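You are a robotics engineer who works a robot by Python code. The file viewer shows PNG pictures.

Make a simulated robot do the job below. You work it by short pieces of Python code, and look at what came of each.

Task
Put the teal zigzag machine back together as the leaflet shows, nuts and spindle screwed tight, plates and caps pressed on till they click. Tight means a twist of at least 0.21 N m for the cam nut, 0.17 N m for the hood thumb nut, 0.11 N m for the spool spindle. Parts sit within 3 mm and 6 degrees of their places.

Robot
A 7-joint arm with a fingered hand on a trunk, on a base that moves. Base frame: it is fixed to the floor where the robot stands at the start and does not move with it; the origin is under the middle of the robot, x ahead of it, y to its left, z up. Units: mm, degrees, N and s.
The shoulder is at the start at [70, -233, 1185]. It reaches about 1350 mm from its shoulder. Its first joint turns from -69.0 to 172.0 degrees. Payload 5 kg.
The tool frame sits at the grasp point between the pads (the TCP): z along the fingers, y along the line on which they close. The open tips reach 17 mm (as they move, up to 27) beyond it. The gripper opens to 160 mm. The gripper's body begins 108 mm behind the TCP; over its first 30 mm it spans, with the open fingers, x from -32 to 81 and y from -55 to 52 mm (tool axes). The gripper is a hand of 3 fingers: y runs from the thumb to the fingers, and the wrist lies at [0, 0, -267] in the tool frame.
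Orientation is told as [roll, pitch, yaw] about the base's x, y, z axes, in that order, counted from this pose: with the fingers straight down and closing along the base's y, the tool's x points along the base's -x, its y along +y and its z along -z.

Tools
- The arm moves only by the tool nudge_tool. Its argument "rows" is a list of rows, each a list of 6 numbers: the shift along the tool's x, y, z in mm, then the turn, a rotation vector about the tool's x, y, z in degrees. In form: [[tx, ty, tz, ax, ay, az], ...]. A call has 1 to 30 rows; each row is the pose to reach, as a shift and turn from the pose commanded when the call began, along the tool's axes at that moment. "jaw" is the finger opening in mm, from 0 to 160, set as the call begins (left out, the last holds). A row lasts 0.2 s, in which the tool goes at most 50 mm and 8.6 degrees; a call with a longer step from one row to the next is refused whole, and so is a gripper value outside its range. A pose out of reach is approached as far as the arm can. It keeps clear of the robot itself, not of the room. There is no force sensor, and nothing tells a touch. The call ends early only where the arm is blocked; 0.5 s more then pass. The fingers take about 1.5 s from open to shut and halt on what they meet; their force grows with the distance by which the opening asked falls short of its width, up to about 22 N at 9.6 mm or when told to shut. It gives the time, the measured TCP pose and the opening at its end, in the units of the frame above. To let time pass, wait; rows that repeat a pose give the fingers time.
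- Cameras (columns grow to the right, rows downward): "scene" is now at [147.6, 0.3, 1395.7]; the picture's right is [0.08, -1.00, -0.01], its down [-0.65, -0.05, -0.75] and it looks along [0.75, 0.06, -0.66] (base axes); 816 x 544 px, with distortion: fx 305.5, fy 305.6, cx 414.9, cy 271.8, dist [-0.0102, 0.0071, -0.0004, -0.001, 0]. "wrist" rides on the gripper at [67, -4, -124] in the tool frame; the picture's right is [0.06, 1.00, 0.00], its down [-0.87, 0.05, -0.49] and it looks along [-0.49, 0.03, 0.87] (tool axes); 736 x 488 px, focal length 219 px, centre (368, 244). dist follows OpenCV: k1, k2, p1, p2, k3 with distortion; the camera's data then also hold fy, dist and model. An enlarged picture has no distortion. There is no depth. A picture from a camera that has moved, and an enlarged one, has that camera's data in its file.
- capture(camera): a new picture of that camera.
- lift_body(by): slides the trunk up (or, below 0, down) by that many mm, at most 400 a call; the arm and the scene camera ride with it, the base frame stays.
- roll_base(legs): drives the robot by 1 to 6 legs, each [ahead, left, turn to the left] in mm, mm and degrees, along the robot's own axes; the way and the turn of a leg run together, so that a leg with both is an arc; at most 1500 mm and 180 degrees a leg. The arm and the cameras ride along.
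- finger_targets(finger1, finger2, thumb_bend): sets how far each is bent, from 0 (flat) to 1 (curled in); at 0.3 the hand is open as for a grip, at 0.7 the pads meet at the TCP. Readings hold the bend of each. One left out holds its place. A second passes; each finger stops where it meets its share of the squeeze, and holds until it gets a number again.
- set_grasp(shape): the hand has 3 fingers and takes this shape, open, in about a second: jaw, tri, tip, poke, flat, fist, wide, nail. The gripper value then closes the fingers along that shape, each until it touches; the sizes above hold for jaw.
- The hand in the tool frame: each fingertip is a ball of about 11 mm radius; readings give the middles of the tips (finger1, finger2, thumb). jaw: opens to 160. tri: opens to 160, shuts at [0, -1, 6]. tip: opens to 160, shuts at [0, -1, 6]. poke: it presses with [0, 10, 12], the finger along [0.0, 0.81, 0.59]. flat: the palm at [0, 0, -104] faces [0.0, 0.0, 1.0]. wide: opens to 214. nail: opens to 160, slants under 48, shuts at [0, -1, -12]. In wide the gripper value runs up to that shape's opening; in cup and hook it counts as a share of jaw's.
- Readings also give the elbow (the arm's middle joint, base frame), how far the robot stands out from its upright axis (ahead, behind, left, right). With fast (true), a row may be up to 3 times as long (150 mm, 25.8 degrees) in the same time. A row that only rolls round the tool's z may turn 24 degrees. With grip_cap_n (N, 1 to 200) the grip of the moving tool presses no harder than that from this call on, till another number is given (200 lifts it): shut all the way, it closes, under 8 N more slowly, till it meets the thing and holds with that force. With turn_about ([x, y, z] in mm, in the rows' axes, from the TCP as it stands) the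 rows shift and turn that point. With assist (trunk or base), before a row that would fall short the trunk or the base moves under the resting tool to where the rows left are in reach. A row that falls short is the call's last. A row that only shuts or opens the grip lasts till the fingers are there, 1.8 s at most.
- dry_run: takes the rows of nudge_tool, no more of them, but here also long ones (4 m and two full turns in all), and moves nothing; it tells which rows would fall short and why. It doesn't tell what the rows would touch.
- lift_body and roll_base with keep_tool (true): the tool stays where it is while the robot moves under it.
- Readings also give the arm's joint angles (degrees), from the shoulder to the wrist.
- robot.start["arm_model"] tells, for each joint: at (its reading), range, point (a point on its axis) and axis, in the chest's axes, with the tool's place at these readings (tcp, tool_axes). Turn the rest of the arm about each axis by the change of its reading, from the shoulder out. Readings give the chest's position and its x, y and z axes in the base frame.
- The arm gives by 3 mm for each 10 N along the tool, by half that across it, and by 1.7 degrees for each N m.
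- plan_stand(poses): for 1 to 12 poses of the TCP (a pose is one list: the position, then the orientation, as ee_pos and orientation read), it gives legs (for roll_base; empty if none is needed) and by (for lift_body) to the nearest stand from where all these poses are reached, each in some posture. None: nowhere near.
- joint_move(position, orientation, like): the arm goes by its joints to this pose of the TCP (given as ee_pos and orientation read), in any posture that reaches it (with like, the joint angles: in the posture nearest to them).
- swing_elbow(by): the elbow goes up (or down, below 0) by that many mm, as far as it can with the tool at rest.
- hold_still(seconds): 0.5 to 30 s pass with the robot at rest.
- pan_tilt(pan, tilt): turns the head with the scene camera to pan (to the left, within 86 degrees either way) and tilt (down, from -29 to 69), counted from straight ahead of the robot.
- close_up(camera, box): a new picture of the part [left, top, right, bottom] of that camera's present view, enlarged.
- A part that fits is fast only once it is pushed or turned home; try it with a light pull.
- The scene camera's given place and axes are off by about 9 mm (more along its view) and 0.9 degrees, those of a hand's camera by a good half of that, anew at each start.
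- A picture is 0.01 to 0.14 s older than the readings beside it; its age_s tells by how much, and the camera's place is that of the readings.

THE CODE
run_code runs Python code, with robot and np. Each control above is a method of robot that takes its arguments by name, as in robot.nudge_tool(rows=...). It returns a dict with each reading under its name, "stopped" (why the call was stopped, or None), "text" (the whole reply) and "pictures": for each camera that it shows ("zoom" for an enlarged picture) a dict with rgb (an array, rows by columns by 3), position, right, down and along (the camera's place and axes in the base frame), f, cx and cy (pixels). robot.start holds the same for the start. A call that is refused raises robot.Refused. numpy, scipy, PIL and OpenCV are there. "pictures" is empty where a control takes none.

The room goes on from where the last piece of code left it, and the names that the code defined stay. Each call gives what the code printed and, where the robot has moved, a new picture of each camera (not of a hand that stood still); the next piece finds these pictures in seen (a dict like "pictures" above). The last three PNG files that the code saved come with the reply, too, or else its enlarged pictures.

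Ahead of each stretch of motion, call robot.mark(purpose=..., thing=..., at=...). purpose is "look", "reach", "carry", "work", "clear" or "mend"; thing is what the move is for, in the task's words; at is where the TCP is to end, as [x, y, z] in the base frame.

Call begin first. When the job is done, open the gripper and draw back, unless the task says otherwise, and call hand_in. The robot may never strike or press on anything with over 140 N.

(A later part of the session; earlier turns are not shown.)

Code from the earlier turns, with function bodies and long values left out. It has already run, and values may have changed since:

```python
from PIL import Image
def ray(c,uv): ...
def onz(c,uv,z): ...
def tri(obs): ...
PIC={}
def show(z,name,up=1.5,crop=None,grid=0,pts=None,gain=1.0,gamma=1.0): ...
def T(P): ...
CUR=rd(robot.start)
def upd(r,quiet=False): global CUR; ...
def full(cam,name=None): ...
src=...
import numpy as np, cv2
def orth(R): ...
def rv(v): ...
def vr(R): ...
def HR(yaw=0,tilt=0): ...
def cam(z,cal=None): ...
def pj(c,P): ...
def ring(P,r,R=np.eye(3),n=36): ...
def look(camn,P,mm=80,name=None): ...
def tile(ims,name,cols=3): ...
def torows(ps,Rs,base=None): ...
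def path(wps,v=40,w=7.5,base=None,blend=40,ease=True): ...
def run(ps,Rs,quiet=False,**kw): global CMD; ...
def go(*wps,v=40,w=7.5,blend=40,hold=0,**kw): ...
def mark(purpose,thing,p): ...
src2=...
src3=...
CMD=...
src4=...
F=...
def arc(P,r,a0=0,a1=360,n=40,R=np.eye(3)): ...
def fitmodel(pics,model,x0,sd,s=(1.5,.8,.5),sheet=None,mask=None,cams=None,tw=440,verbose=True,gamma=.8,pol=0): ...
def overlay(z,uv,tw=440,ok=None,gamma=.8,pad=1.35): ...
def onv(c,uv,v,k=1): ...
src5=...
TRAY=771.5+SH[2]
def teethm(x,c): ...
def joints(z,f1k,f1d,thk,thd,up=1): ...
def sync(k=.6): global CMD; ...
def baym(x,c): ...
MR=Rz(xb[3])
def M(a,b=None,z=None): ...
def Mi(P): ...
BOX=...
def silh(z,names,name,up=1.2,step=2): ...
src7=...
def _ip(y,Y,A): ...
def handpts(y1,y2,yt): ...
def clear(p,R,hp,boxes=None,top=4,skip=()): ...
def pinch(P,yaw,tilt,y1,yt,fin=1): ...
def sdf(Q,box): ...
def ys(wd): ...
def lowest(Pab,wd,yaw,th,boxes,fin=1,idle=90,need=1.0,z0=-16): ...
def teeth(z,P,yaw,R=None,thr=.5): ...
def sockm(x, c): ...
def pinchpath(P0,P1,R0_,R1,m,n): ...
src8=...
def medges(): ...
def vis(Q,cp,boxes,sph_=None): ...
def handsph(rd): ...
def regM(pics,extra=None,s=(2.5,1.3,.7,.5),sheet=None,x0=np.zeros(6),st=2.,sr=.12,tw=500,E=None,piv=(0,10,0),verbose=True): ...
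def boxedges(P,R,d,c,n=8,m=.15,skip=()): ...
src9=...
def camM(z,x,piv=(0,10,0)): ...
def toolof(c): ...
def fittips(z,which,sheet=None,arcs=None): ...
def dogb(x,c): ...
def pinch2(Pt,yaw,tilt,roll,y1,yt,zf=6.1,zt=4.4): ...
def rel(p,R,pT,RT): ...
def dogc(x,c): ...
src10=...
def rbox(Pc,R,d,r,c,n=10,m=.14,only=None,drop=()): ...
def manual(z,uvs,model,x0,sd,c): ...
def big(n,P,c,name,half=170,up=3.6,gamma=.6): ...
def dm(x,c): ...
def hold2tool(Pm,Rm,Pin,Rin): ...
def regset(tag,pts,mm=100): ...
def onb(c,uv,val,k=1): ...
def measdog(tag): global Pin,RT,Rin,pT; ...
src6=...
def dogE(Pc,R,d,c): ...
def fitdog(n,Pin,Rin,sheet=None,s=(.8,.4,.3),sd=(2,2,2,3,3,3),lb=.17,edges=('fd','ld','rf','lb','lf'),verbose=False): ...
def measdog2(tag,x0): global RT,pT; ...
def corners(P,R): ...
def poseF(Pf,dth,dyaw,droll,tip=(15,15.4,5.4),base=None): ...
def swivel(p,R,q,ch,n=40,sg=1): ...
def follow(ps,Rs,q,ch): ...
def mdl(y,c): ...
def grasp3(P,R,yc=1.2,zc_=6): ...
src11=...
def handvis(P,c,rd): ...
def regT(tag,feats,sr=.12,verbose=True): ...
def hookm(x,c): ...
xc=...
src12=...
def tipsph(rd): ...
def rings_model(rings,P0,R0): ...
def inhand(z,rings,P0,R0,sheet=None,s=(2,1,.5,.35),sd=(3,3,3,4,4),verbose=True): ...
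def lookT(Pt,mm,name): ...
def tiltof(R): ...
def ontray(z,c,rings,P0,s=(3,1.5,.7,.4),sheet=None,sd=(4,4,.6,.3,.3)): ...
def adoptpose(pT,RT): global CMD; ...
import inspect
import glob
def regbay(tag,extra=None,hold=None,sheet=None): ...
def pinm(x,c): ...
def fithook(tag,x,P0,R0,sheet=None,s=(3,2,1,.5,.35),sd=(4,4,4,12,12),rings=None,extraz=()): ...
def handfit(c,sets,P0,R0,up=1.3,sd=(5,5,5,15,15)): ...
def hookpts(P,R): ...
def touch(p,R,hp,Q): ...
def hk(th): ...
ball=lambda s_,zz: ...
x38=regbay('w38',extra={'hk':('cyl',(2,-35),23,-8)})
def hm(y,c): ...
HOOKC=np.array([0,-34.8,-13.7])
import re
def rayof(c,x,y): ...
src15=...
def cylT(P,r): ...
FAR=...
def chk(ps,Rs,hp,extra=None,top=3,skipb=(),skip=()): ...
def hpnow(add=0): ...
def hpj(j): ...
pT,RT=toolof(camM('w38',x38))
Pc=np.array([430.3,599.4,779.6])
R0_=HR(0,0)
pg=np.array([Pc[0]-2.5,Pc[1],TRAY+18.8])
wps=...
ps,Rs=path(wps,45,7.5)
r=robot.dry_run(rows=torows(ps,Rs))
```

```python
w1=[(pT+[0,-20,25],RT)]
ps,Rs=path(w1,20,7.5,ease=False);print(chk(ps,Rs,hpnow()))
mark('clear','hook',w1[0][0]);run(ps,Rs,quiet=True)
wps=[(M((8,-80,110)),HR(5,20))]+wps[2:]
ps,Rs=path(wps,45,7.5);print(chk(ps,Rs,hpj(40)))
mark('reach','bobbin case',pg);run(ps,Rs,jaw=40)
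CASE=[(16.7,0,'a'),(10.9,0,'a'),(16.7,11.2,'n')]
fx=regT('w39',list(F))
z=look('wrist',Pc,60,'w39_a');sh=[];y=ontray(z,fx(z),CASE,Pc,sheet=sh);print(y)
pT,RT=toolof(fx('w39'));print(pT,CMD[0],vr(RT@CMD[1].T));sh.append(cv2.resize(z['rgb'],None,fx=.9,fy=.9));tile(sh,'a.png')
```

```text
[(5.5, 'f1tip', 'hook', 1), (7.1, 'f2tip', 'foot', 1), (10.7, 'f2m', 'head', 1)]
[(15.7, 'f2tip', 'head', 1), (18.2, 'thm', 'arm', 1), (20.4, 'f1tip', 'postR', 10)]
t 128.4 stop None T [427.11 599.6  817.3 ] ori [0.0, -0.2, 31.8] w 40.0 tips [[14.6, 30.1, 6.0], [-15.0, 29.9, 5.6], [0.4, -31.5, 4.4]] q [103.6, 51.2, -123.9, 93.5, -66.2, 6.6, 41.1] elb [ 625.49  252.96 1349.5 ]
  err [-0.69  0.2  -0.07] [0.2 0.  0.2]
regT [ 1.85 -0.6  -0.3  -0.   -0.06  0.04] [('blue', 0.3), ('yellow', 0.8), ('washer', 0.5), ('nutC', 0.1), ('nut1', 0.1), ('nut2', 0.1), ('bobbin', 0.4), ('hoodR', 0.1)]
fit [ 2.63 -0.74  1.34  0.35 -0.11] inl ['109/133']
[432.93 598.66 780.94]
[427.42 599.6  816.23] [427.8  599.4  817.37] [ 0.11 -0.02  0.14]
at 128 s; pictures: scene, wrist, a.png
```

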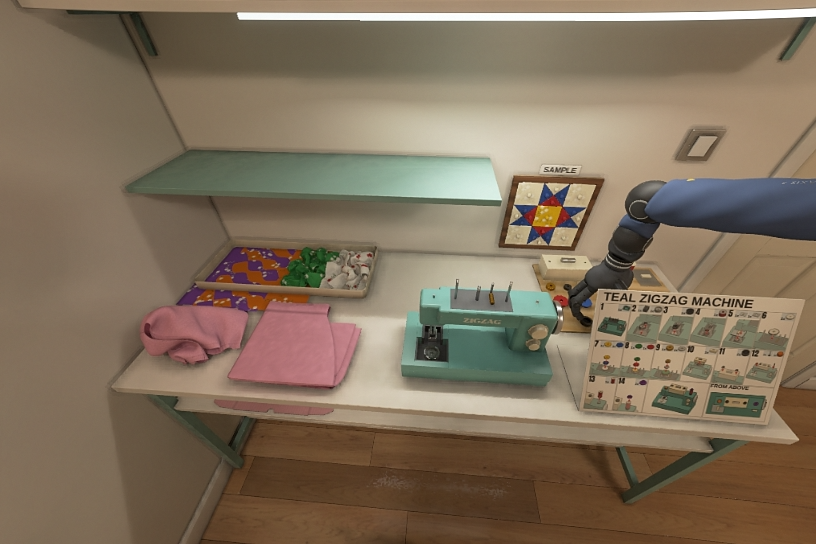

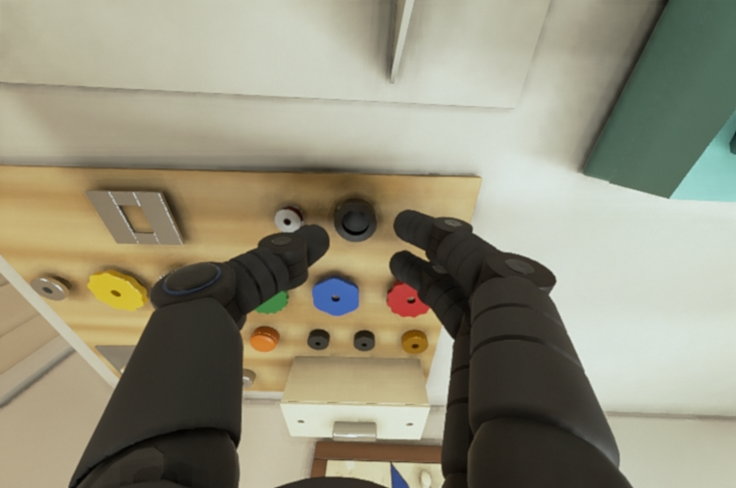

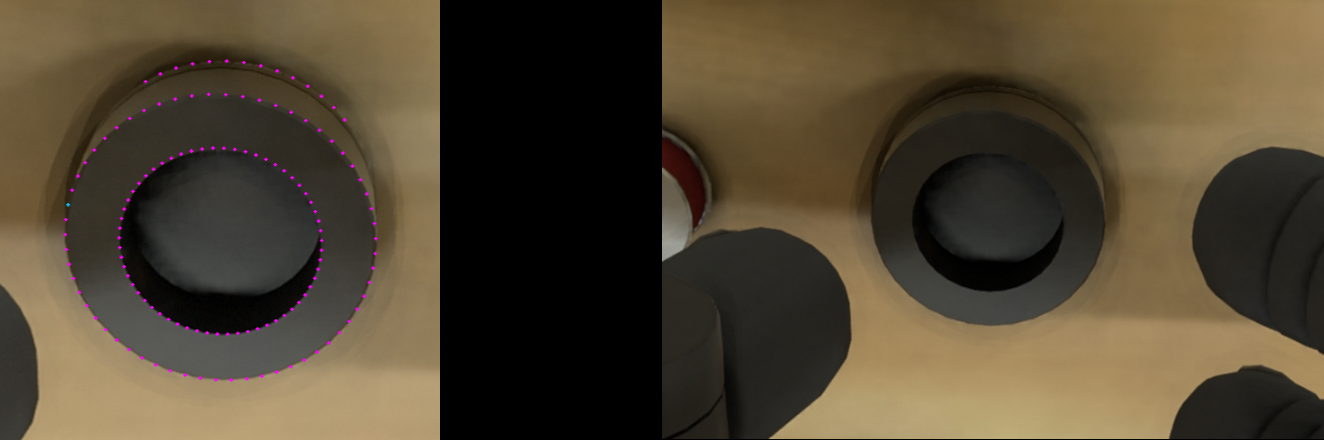

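```python
adoptpose(np.r_[pT[:2],816.8],RT);Pc=np.array([432.9,599.3,779.8]);Rg=HR(-20,0)
pg=np.r_[(Pc-Rg@np.array([0,1.5,0]))[:2],TRAY+18.9]
mark('reach','bobbin case',pg);go((pg+[0,0,12],Rg),(pg,Rg),v=10,w=9,blend=5)
go((pg,Rg),jaw=0,grip_cap_n=5,hold=2)
P0=Rg.T@(Pc-pg);z=lookT(P0,55,'w40_a');sh=[];Pin,Rin=inhand(z,CASE,P0,HR(0,0).T,sh);print(P0,Pin,tiltof(HR(0,0)@Rin));sh.append(cv2.resize(z['rgb'],None,fx=.9,fy=.9));tile(sh,'a.png')
```

```text
t 129.8 stop None T [432.58 600.47 788.1 ] ori [0.3, -0.3, 11.6] w 40.0 tips [[14.6, 30.1, 6.0], [-15.0, 29.9, 5.6], [0.4, -31.5, 4.4]] q [99.4, 52.0, -120.8, 92.0, -66.0, 4.5, 59.6] elb [ 627.71  253.71 1322.6 ]
  err [-1.73  1.68  0.63] [0.38 0.18 0.  ]
t 131.3 stop None T [432.61 600.33 788.2 ] ori [0.3, -0.3, 11.7] w 23.7 tips [[14.8, 23.8, 5.8], [-15.1, 22.5, 6.7], [0.0, -23.7, 5.3]] q [99.4, 52.0, -120.8, 92.0, -66.0, 4.5, 59.5] elb [ 627.71  253.71 1322.6 ]
  err [-1.7   1.54  0.73] [0.38 0.18 0.1 ]
fit [-0.97 -1.16  0.02 -1.09 -0.13] inl ['85/107']
[0.   1.5  7.67] [1.16 2.47 7.65] [-0.13  1.09]
at 131 s; pictures: scene, wrist, a.png
```

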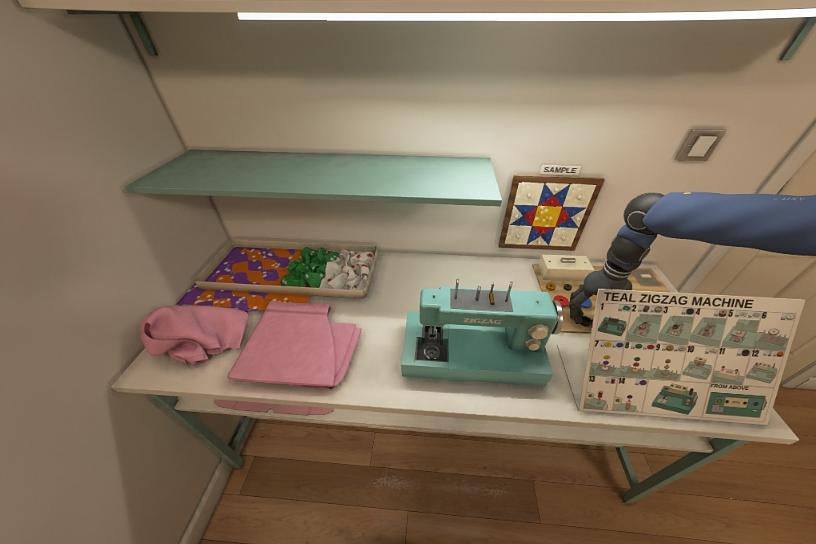

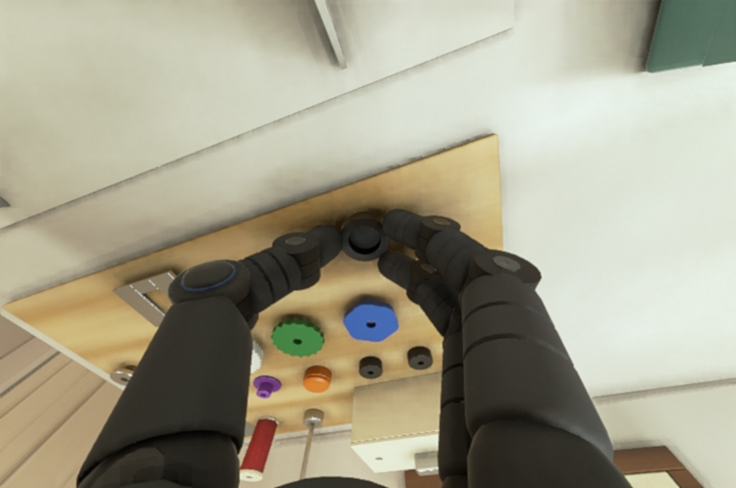

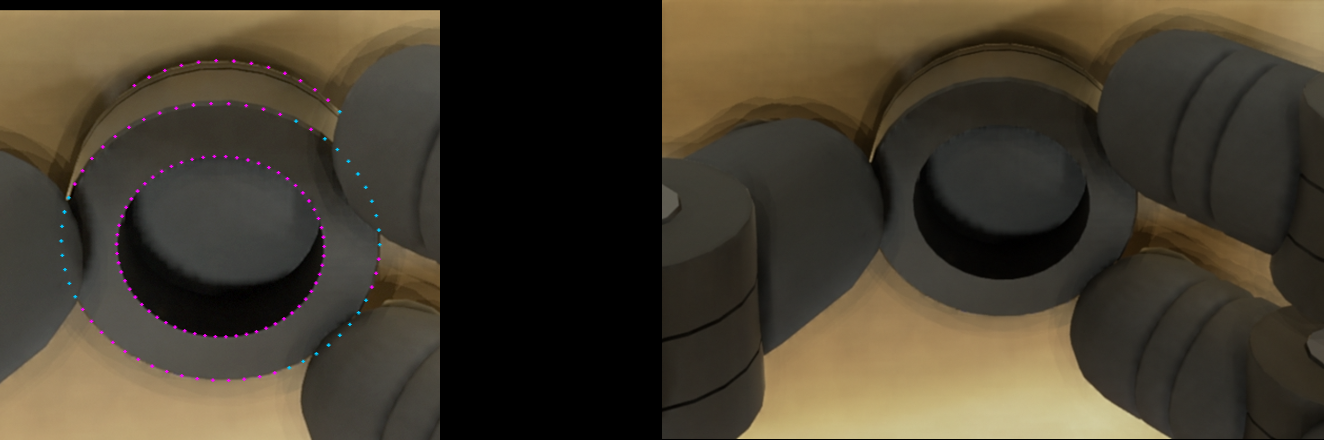

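```python
mark('carry','bobbin case',M((0,-37,10)))
go((pg+[0,0,24],Rg),v=10)
z=lookT(Pin,55,'w41_a');sh=[];Pin,Rin=inhand(z,CASE,Pin,Rin,sh);print(Pin,tiltof(HR(0,0)@Rin));tile(sh,'a.png')
src16='''
def deepest(Pin,Rin,h,ab,hp,zr,yaws=range(-25,21,5),tls=(4,6,7,8,10,12),ros=(-4,-2,0,2,4),w=.7,n=10):
    out=[]
    for yaw in yaws:
      for tl in tls:
        for ro in ros:
            R=HR(yaw,tl)@rv([ro,0,0]);Rh=R@Rin;bot=R@Pin-Rh[:,2]*h
            for zb in zr:
                p=M((ab[0],ab[1],zb))-bot;c=clear(p,R,hp,top=16)
                hi=min([e[0] for e in c if e[2] in('head','arm','foot')]+[99]);lo=min([e[0] for e in c if e[2] not in('head','arm','foot')]+[99])
                if lo>.6:
                    if hi>2.5: out.append((float(zb),round(float(np.degrees(np.arccos(Rh[2,2]))),1),yaw,tl,ro,hi,c[:3]))
                    break
    out.sort(key=lambda o:o[0]+o[1]*w)
    for o in out[:n]: print(o)
'''
exec(src16);open('lib16.py','w').write(src16)
deepest(Pin,Rin,11.2,HOOKC,hpnow(1.5),np.arange(-20,-5,1.))
```

```text
t 132.5 stop None T [434.59 599.35 811.3 ] ori [0.3, -0.3, 11.7] w 23.3 tips [[14.8, 23.8, 5.8], [-15.1, 22.5, 6.7], [0.2, -23.2, 4.8]] q [101.8, 52.3, -121.4, 93.0, -67.3, 5.6, 59.9] elb [ 632.91  248.98 1334.4 ]
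  err [ 0.28  0.56 -0.17] [0.38 0.18 0.1 ]
fit [-0.24 -0.07 -0.16  0.27  0.27] inl ['88/107']
[1.23 2.71 7.81] [0.14 0.82]
(-12.0, 9.2, -5, 10, 0, 3.8, [(0.7, 'f1d', 'lL'), (1.1, 'thtip', 'lR'), (1.9, 'thd', 'lR')])
(-12.0, 9.4, -10, 10, -2, 4.1, [(0.7, 'thtip', 'lR'), (1.0, 'thd', 'lR'), (1.2, 'f1d', 'lL')])
(-11.0, 9.2, -10, 10, 0, 5.2, [(0.8, 'f1d', 'lL'), (2.0, 'thtip', 'lR'), (2.9, 'f1tip', 'lL')])
(-11.0, 9.4, -5, 10, -2, 3.5, [(0.7, 'thtip', 'lR'), (1.4, 'thd', 'lR'), (2.6, 'f1d', 'lL')])
(-12.0, 11.2, 0, 12, 0, 7.0, [(0.9, 'thtip', 'lR'), (1.2, 'f1d', 'lL'), (1.6, 'thd', 'lR')])
(-12.0, 11.2, 5, 12, 0, 3.9, [(0.8, 'thtip', 'lR'), (1.5, 'thd', 'lR'), (2.4, 'f1d', 'lL')])
(-12.0, 11.3, 5, 12, 2, 4.7, [(1.0, 'f1d', 'bedL'), (1.7, 'thtip', 'lR'), (2.1, 'f1tip', 'hook')])
(-12.0, 11.8, 10, 12, 4, 2.8, [(0.8, 'f1d', 'bedL'), (1.6, 'f1tip', 'hook'), (2.5, 'f1m', 'bedL')])
(-10.0, 9.4, -5, 10, 2, 3.8, [(1.0, 'f1d', 'bedL'), (3.2, 'thtip', 'lR'), (3.6, 'f1tip', 'lL')])
(-11.0, 11.2, -5, 12, 0, 8.8, [(0.9, 'f1d', 'lL'), (1.6, 'thtip', 'lR'), (2.6, 'thd', 'lR')])
at 132 s; pictures: scene, wrist, a.png
```

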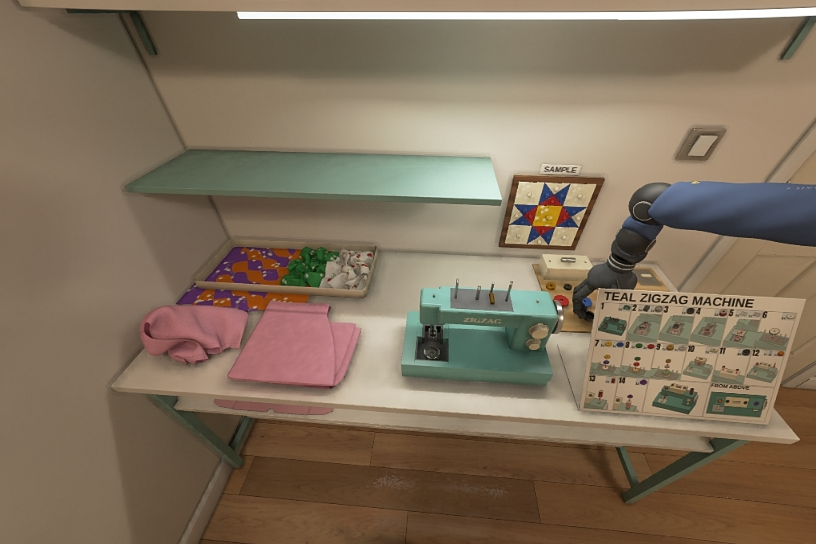

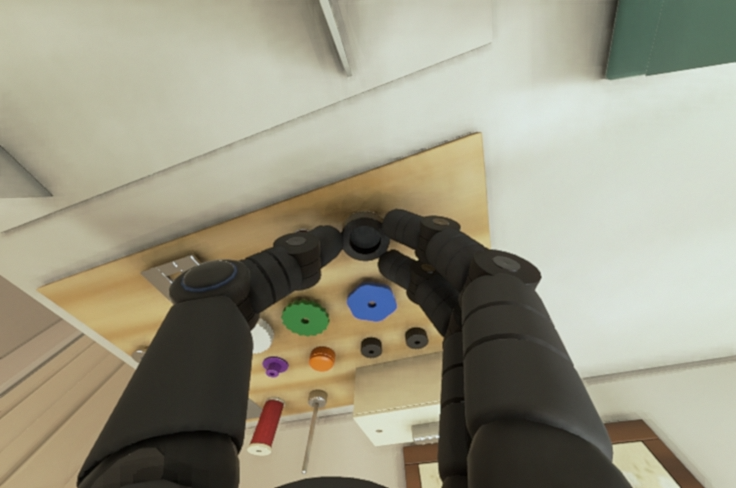

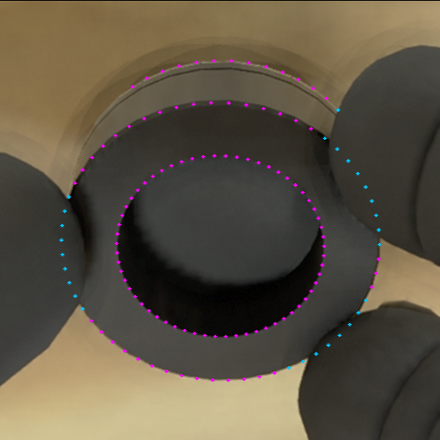

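```python
RB=HR(-6,10.3);Rh=RB@Rin;bot=RB@Pin-Rh[:,2]*11.2
p=M((0,-35,4))-bot
wps=[(np.array([428,602,940]),HR(-10,0)),(np.array([400,600,1030]),HR(-3,0)),(np.array([270,570,1060]),HR(0,3)),(M((60,-60,235)),HR(-3,8)),(M((2,-75,150)),RB),(p+[0,-20,45],RB),(p,RB)]
ps,Rs=path(wps,42,7.5,blend=30);print(len(ps),chk(ps,Rs,hpnow(),top=5))
mark('carry','bobbin case',p);run(ps,Rs)
sh=[];x42=regbay('w42',hold=(Pin,17,11.2),sheet=sh)
lookT(Pin,55,'w42_a');Pi_,Ri_=inhand('w42_a',CASE,Pin,Rin,sh);print(Pi_)
pT,RT=toolof(camM('w42',x42));Rh=RT@Ri_;print('tcp',Mi(pT),'bottom',Mi(pT+RT@Pi_-Rh[:,2]*11.2),tiltof(MR.T@Rh),clear(pT,RT,hpnow()));tile(sh,'a.png')
```

```text
23 [(6.4, 'f2m', 'head', 22), (10.6, 'palm', 'arm', 23), (12.8, 'f1tip', 'lL', 23), (13.2, 'f1d', 'bedL', 23), (20.5, 'f1tip', 'postR', 13)]
t 137.5 stop None T [-24.66 422.34 845.1 ] ori [0.0, -10.4, 25.7] w 23.3 tips [[14.8, 23.8, 5.8], [-15.1, 22.5, 6.7], [0.2, -23.2, 4.8]] q [105.5, 16.3, -119.6, 123.1, -64.7, -10.6, 109.1] elb [ 332.3   415.14 1409.2 ]
  err [-0.6  -1.14  0.79] [ 0.1  -0.01  0.1 ]
fit [ 0.4   0.65 -0.33  0.29  0.03 -0.18] inl ['162/184', '40/46', '38/45', '76/95']
fit [-0.2   0.75 -0.87  0.56 -0.99] inl ['83/105']
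[0.49 2.91 8.69]
tcp [  3.58 -37.77  23.23] bottom [  1.2  -34.52   3.55] [-2.03 -9.65] [(6.0, 'f2m', 'head'), (7.9, 'f2p', 'head'), (10.7, 'palm', 'arm'), (12.7, 'thtip', 'bedR')]
at 137 s; pictures: scene, wrist, a.png
```

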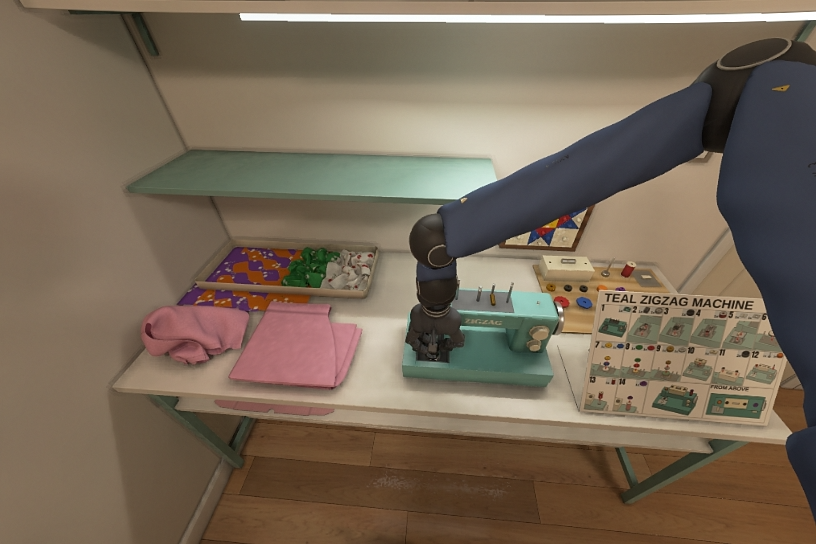

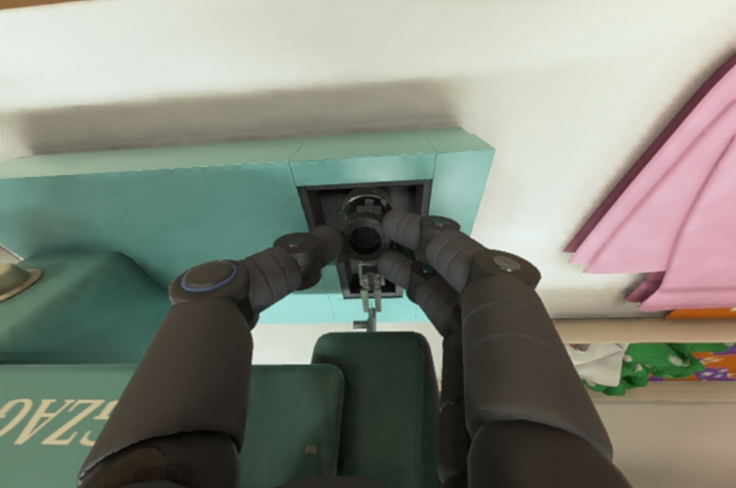

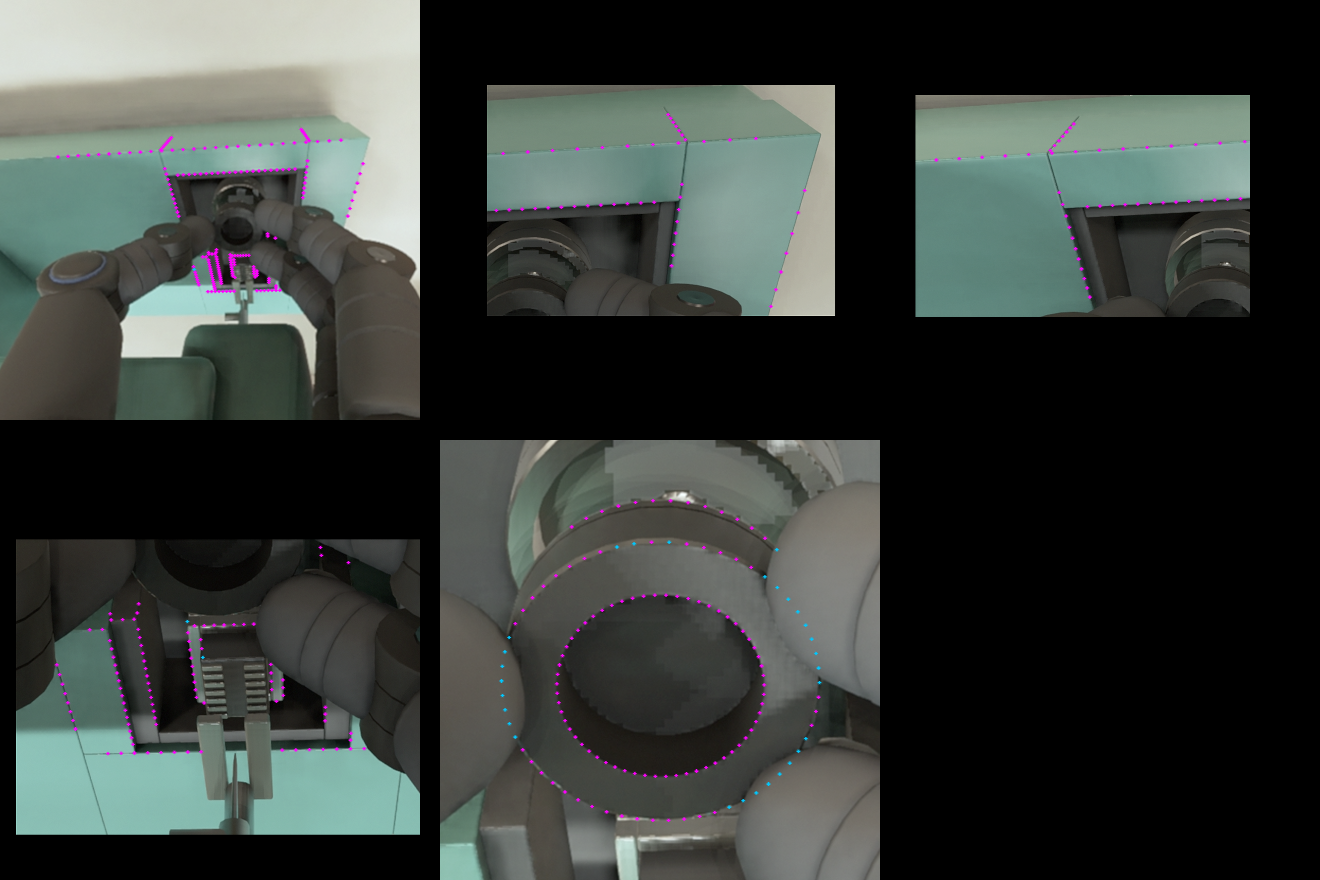

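```python
Pin=(Pin+Pi_)/2;Rin=orth((Rin+Ri_)/2);adoptpose(pT,RT)
Rh=RB@Rin;bot=RB@Pin-Rh[:,2]*11.2;p=M((0,-35.0,-11.3))-bot;print(clear(p,RB,hpnow()))
mark('carry','bobbin case',p);go((p+[0,0,5],RB),(p,RB),v=6,blend=3)
def where(tag,h,r_,rings,sh=None):
    x=regbay(tag,hold=(Pin,r_,h),sheet=sh);lookT(Pin,55,tag+'_a');Pi_,Ri_=inhand(tag+'_a',rings,Pin,Rin,sh,sd=(2,2,.3,2,2))
    pT,RT=toolof(camM(tag,x));Rh=RT@Ri_;b=Mi(pT+RT@Pi_-Rh[:,2]*h);print('in hand',Pi_,'tcp',Mi(pT),'bottom',b,tiltof(MR.T@Rh),clear(pT,RT,hpnow()));return x,pT,RT,b
sh=[];x43,pT,RT,b=where('w43',11.2,17,CASE,sh);tile(sh[-1:],'a.png');show(PIC['w43_a'],'b.png',1.3,gamma=.7)
```

```text
[(2.0, 'f1d', 'lL'), (3.0, 'thtip', 'lR'), (3.5, 'f1tip', 'hook'), (3.6, 'thd', 'lR')]
t 138.6 stop None T [-27.04 423.81 829.4 ] ori [0.2, -10.9, 25.5] w 23.2 tips [[14.8, 23.8, 5.8], [-15.1, 22.5, 6.7], [0.2, -23.2, 4.8]] q [104.0, 15.8, -120.1, 122.5, -64.3, -12.5, 109.1] elb [ 329.16  418.82 1394.1 ]
  err [-2.93  0.82  0.04] [ 0.62  0.13 -0.06]
fit [-0.11  1.63  1.6   0.31  0.01 -0.22] inl ['189/215', '35/42', '37/43', '102/134']
fit [ 0.    0.02  0.29 -0.8   0.03] inl ['85/105']
in hand [0.84 2.81 7.96] tcp [  0.61 -37.31   7.41] bottom [ -1.88 -34.57 -11.61] [-1.26 -9.13] [(0.4, 'f1d', 'lL'), (3.3, 'f1tip', 'lL'), (4.4, 'thtip', 'lR'), (4.5, 'thd', 'lR')]
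at 139 s; pictures: scene, wrist, a.png, b.png
```

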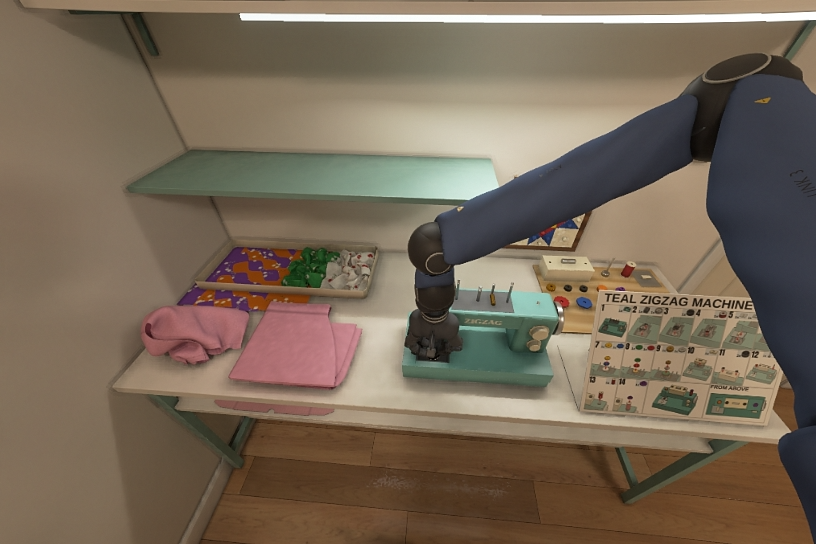

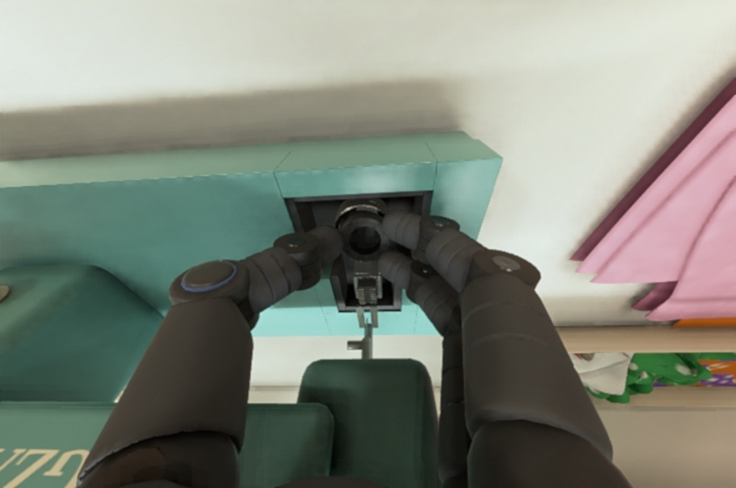

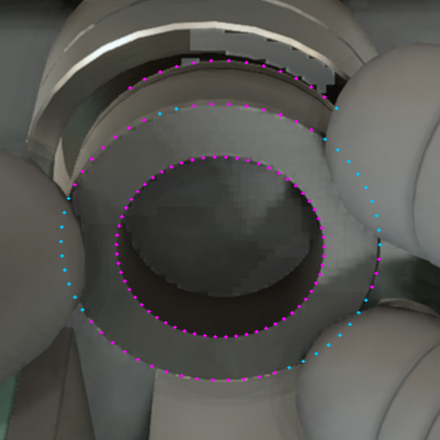

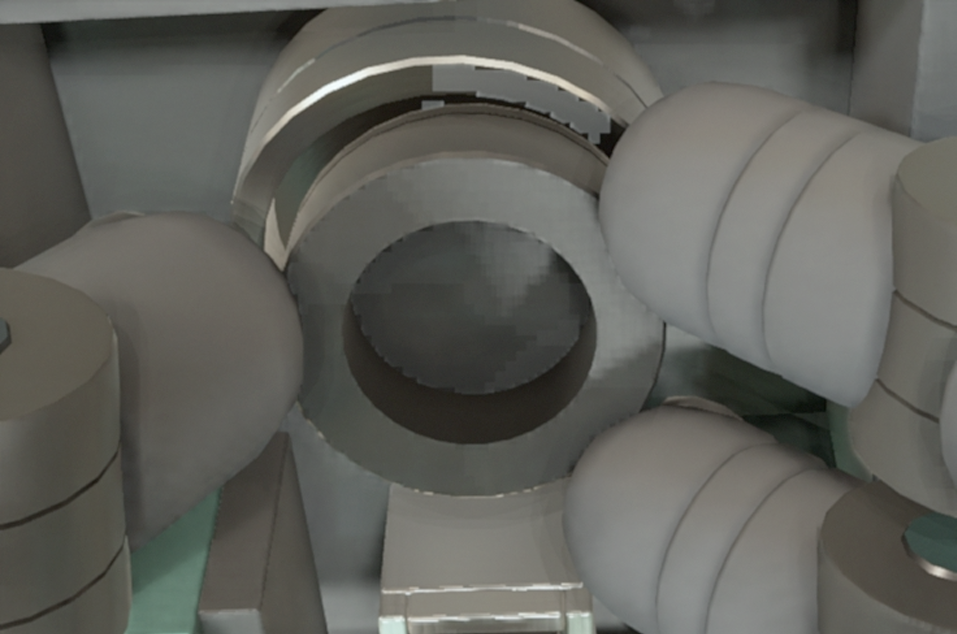

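```python
adoptpose(pT,RT);p=pT+MR@(np.array([0,-35.0,-12.9])-b);print(clear(p,RT,hpnow()))
mark('carry','bobbin case',p);go((p+[0,0,1],RT),(p,RT),v=1.5,blend=0)
sh=[];x44,pT,RT,b=where('w44',11.2,17,CASE,sh);c=camM('w44_a',x44)
show(PIC['w44_a'],'b.png',1.3,gamma=.7,pts=[pj(c,ring(M(HOOKC),17.5,n=60)),pj(c,ring(M(HOOKC),20.5,n=60)),pj(c,ring(M(b),16.8,RT@Rin,n=60))])
```

```text
[(0.8, 'f1d', 'lL'), (1.7, 'f1tip', 'hook'), (2.2, 'thd', 'lR'), (2.2, 'thtip', 'lR')]
t 139.1 stop None T [-24.44 423.26 828.9 ] ori [0.2, -10.9, 25.5] w 23.2 tips [[14.8, 23.8, 5.8], [-15.1, 22.5, 6.7], [0.2, -23.2, 4.8]] q [104.0, 16.0, -120.2, 122.6, -64.3, -12.6, 108.9] elb [ 331.23  421.42 1397.5 ]
  err [-0.41  0.18  1.42] [ 0.34 -0.02 -0.13]
fit [-0.6   0.72  1.11  0.23  0.02 -0.01] inl ['184/213', '37/42', '34/42', '104/132']
fit [-0.04 -0.04  0.27 -0.69  0.02] inl ['91/104']
in hand [0.9  2.85 7.98] tcp [  2.63 -37.21   7.28] bottom [  0.1  -34.47 -11.77] [-1.32 -9.28] [(1.7, 'f1d', 'lL'), (2.5, 'thtip', 'lR'), (2.6, 'f1tip', 'hook'), (2.9, 'thd', 'lR')]
at 139 s; pictures: scene, wrist, b.png
```

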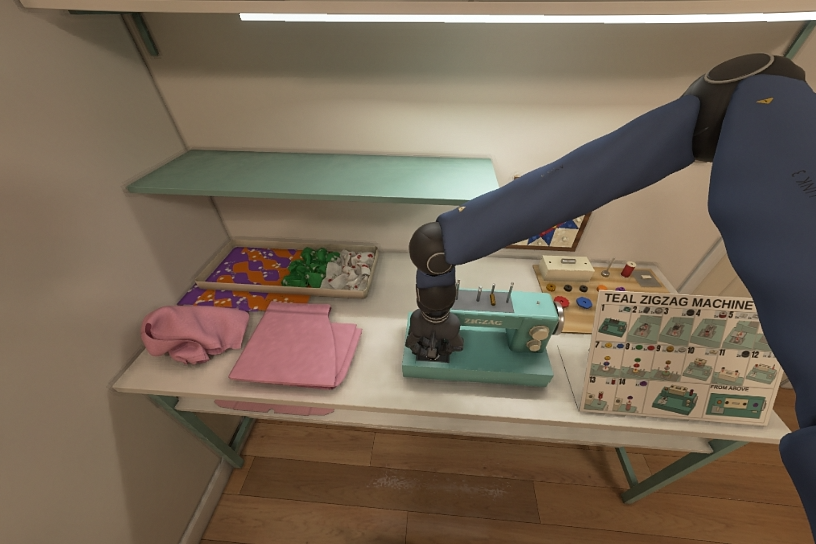

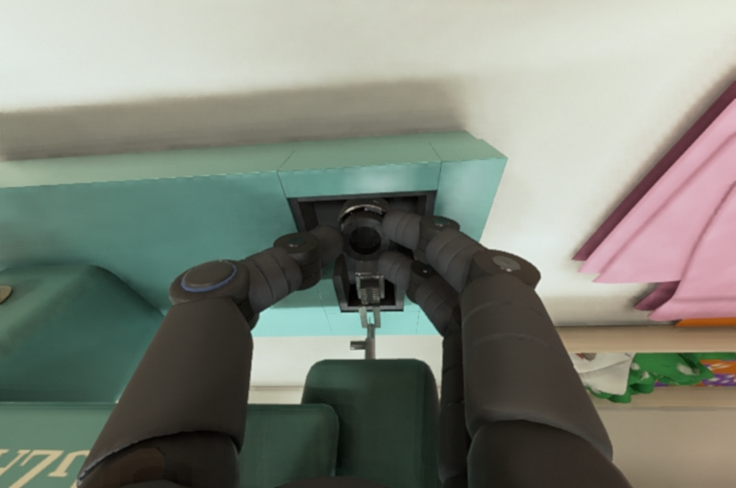

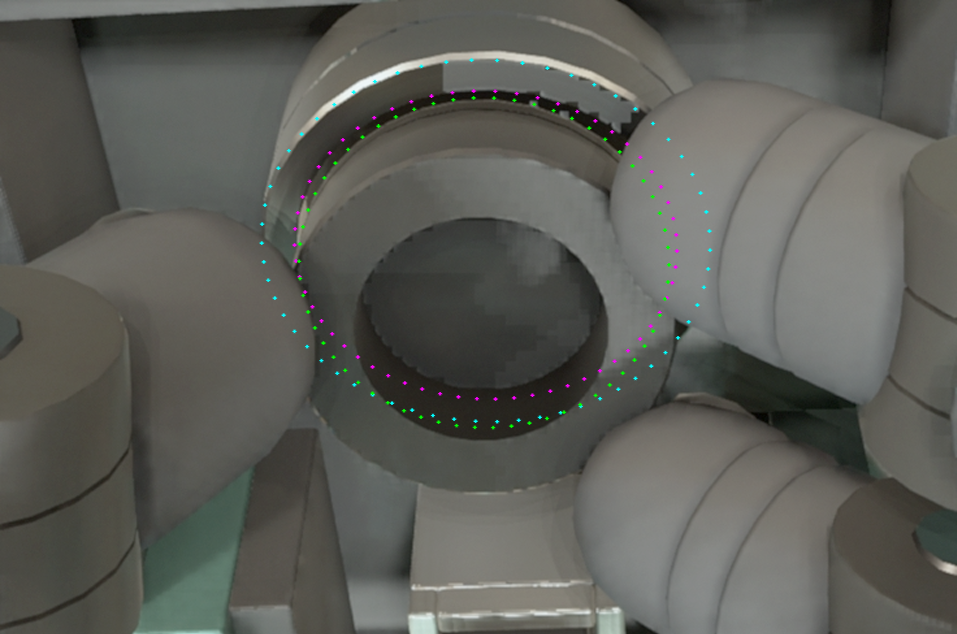

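```python
p=CMD[0]+MR@np.array([0,-.6,-.8]);mark('carry','bobbin case',p);go((p,CMD[1]),hold=1)
sh=[];x45,pT,RT,b=where('w45',11.2,17,CASE,sh)
if abs(b[0])<.6 and abs(b[1]+35)<.6:
    mark('clear','bobbin case',p);go((CMD[0],CMD[1]),jaw=29.5,hold=2)
x46=regbay('w46',extra={'hk':('cyl',(0,-35),18,-5)});z=look('wrist',M((0,-34.7,-12)),70,'w46_a');c=camM(z,x46);Ps=M(HOOKC+[0,0,4.2])
show(z,'a.png',1.3,gamma=.7,pts=[np.vstack([pj(c,ring(Ps,r_,n=40)) for r_ in(16.8,10.9)]),pj(c,ring(M(HOOKC),20.5,n=60))])
```

```text
t 140.2 stop None T [-24.97 421.83 827.6 ] ori [0.3, -10.9, 25.5] w 23.3 tips [[14.8, 23.8, 5.8], [-15.1, 22.5, 6.7], [0.2, -23.2, 4.8]] q [103.9, 16.0, -120.2, 122.7, -64.3, -12.8, 109.0] elb [ 336.22  420.94 1396.3 ]
  err [-0.95 -0.65  0.92] [ 0.35  0.07 -0.11]
fit [-0.07  0.59 -0.19  0.23  0.01  0.09] inl ['191/226', '37/43', '29/42', '104/141']
fit [ 0.    0.22 -0.15 -0.48  0.44] inl ['69/101']
in hand [0.64 2.81 8.41] tcp [  2.43 -38.48   5.96] bottom [ -0.11 -35.37 -13.45] [-0.87 -9.53] [(0.7, 'f1d', 'lL'), (1.8, 'f1tip', 'hook'), (2.1, 'thd', 'lR'), (2.2, 'thtip', 'lR')]
t 141.7 stop None T [-24.75 421.81 827.4 ] ori [0.3, -10.8, 25.6] w 29.7 tips [[15.3, 23.4, 5.8], [-14.8, 24.7, 6.9], [0.3, -24.7, 4.1]] q [103.9, 16.0, -120.2, 122.7, -64.2, -12.8, 108.9] elb [ 336.22  420.94 1396.3 ]
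  err [-0.73 -0.67  0.72] [ 0.25  0.08 -0.01]
fit [-0.04  0.55 -0.31  0.24 -0.01  0.06] inl ['201/228', '34/43', '34/41', '108/143']
at 142 s; pictures: scene, wrist, a.png
```

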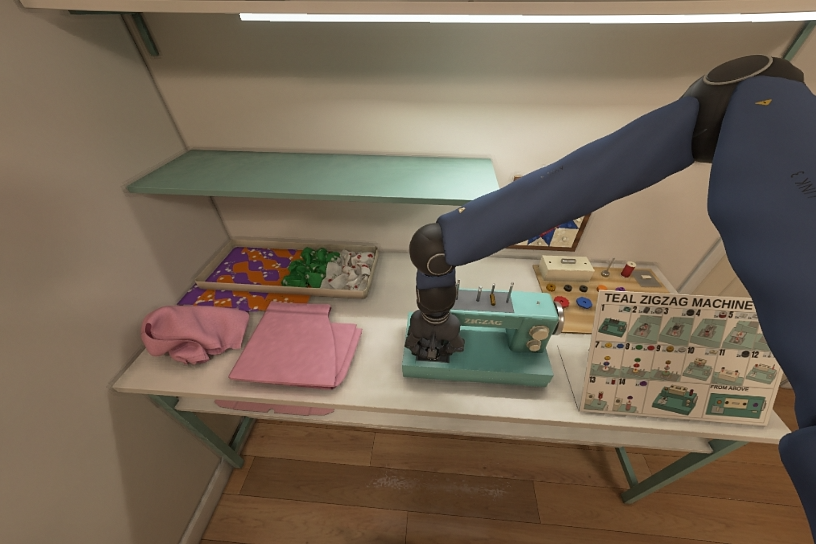

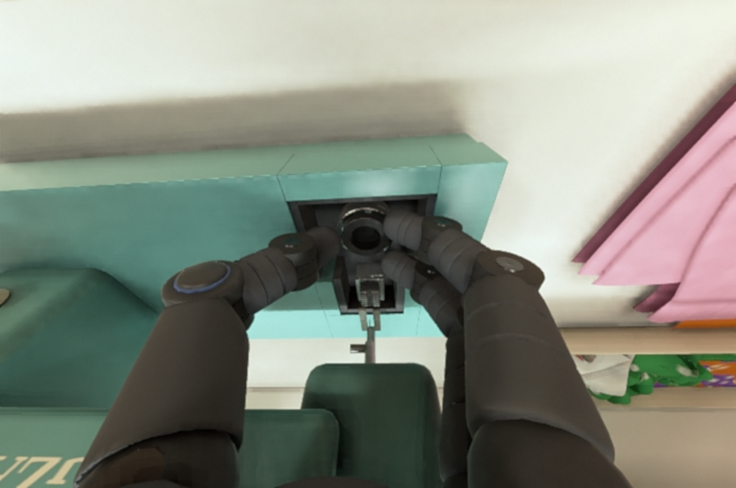

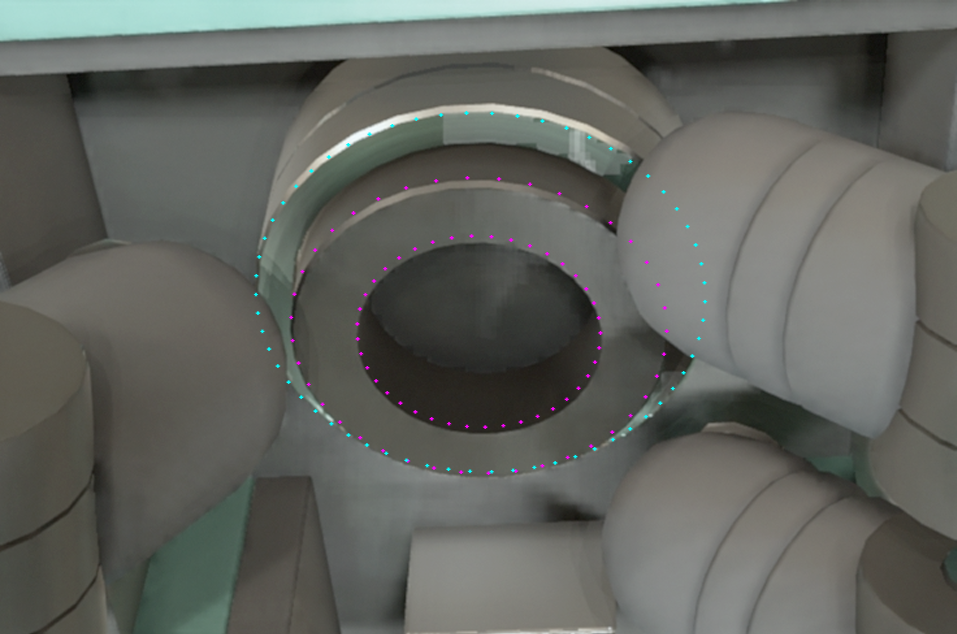

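```python
S_=handsph(CUR);msk=lambda P,c:vis(Mi(P),Mi(c['position']),{k:BOX[k] for k in('bedF','lF')},S_)
def cm(y,c):
    P=M(y[:3]);R=MR@rv([y[3],y[4],0]);return [arc(P,y[5],n=60,R=R),arc(P,y[6],n=60,R=R),arc(P-R[:,2]*y[7],y[6],20,160,n=24,R=R)]
sh=[];y=fitmodel([z],cm,[0,-34.3,-9.5,0,0,16.7,10.9,10],[1,1,.3,2,2,.3,.3,2],s=(1,.6,.4,.3),cams=[c],sheet=sh,mask=msk,tw=700);ycase=y
zz=PIC['w39_a'];sh.append(overlay(PIC['w25_bobbin'],pj(cam(PIC['w25_bobbin']),ring(F['bobbin'][0],10)),700,pad=1.8));tile(sh,'a.png')
```

```text
fit [ -0.02 -34.02  -9.47  -0.46  -0.15  16.7   11.01   8.95] inl ['118/125']
at 142 s; pictures: a.png
```

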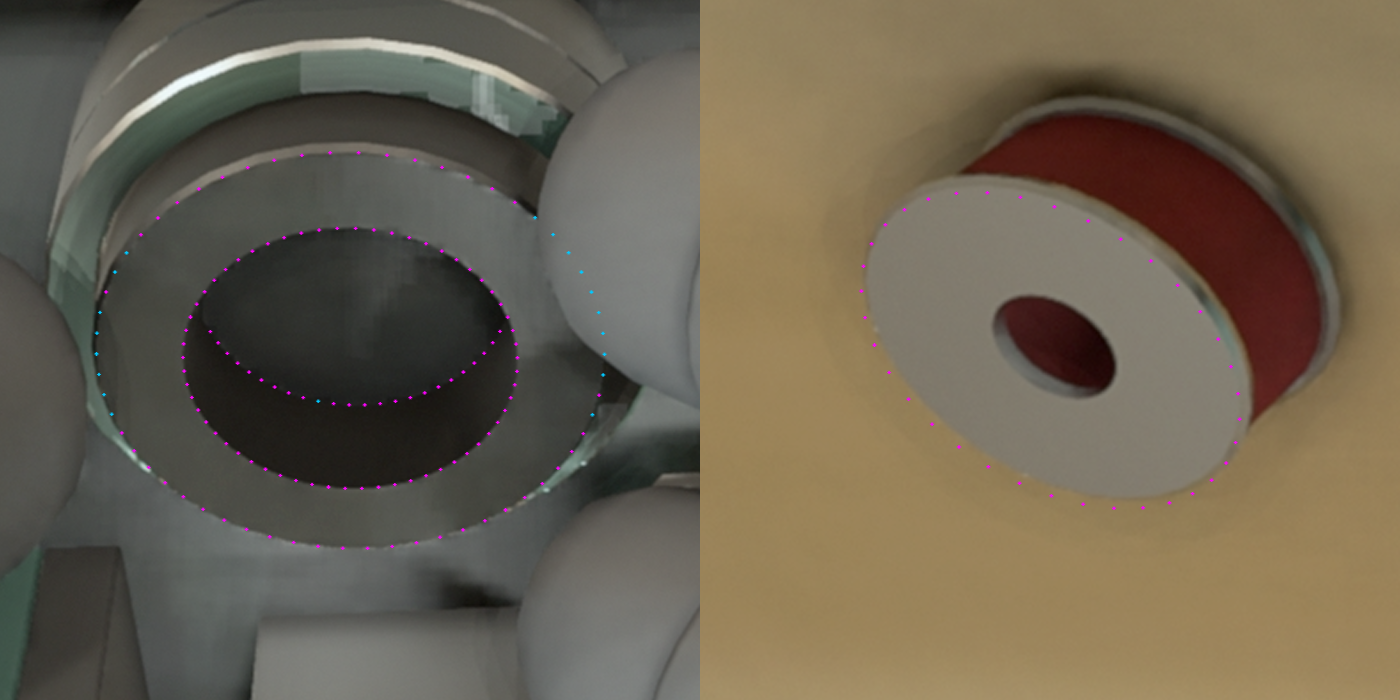

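```python
CASEC=np.array([0,-34.05,-9.5]);BOX['case']=('cyl',(0,-34.05),16.8,-9.5)
pT,RT=toolof(camM('w46',x46));adoptpose(pT,RT)
Pb=F['bobbin'][0].copy();pg=np.array([Pb[0]+4.5,Pb[1],TRAY+18.8])
def out_of_bay(): return [(CMD[0]+[0,-3,20],CMD[1]),(CMD[0]+[0,-25,60],CMD[1]),(M((2,-75,150)),HR(-5,10)),(M((60,-60,235)),HR(-3,8)),(np.array([270,570,1060]),HR(0,3))]
wps=out_of_bay()+[(np.array([450,604,1030]),R0_),(pg+[0,0,130],R0_),(pg+[0,0,28],R0_)]
ps,Rs=path(wps,45,7.5,blend=20);print(len(ps),chk(ps,Rs,hpnow(),top=5))
mark('reach','bobbin',pg);run(ps,Rs)
BOB=[(10.1,0,'a'),(3.2,0,'a'),(10.1,10.6,'n')]
fx=regT('w47',list(F))
z=look('wrist',Pb,45,'w47_a');sh=[];y=ontray(z,fx(z),BOB,Pb,sheet=sh);print(y,Pb,F['bobbin'])
pT,RT=toolof(fx('w47'));print(pT,CMD[0],vr(RT@CMD[1].T));sh.append(cv2.resize(z['rgb'],None,fx=.9,fy=.9));tile(sh,'a.png')
```

```text
23 [(8.0, 'thtip', 'lR', 1), (8.6, 'f1tip', 'lF', 1), (9.3, 'f1d', 'lL', 1), (9.6, 'thd', 'bedR', 1), (10.7, 'f2m', 'head', 1)]
t 147.0 stop None T [490.97 599.77 815.8 ] ori [-0.3, -0.3, 31.5] w 29.5 tips [[15.0, 24.8, 6.9], [-14.8, 24.7, 6.9], [0.2, -26.9, 4.9]] q [104.2, 54.2, -125.5, 90.0, -65.9, 7.4, 35.1] elb [ 644.87  230.82 1347.1 ]
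  err [ 0.22 -1.97  0.43] [ 0.3 -0.3 -0.1]
regT [-0.04  0.31  0.12 -0.01 -0.03  0.02] [('blue', 0.2), ('green', 0.1), ('washer', 0.3), ('nut1', 0.1), ('nut2', 0.2), ('bobbin', 0.2), ('hoodR', 0.4)]
fit [-0.03 -0.05 -0.49  0.43  0.09] inl ['78/102']
[486.22 601.7  778.81] [486.25 601.74 779.3 ] (array([486.25, 601.74, 779.3 ]), 3.1, 1)
[491.18 600.09 817.04] [490.75 601.74 815.37] [ 0.37 -0.3  -0.06]
at 147 s; pictures: scene, wrist, a.png
```

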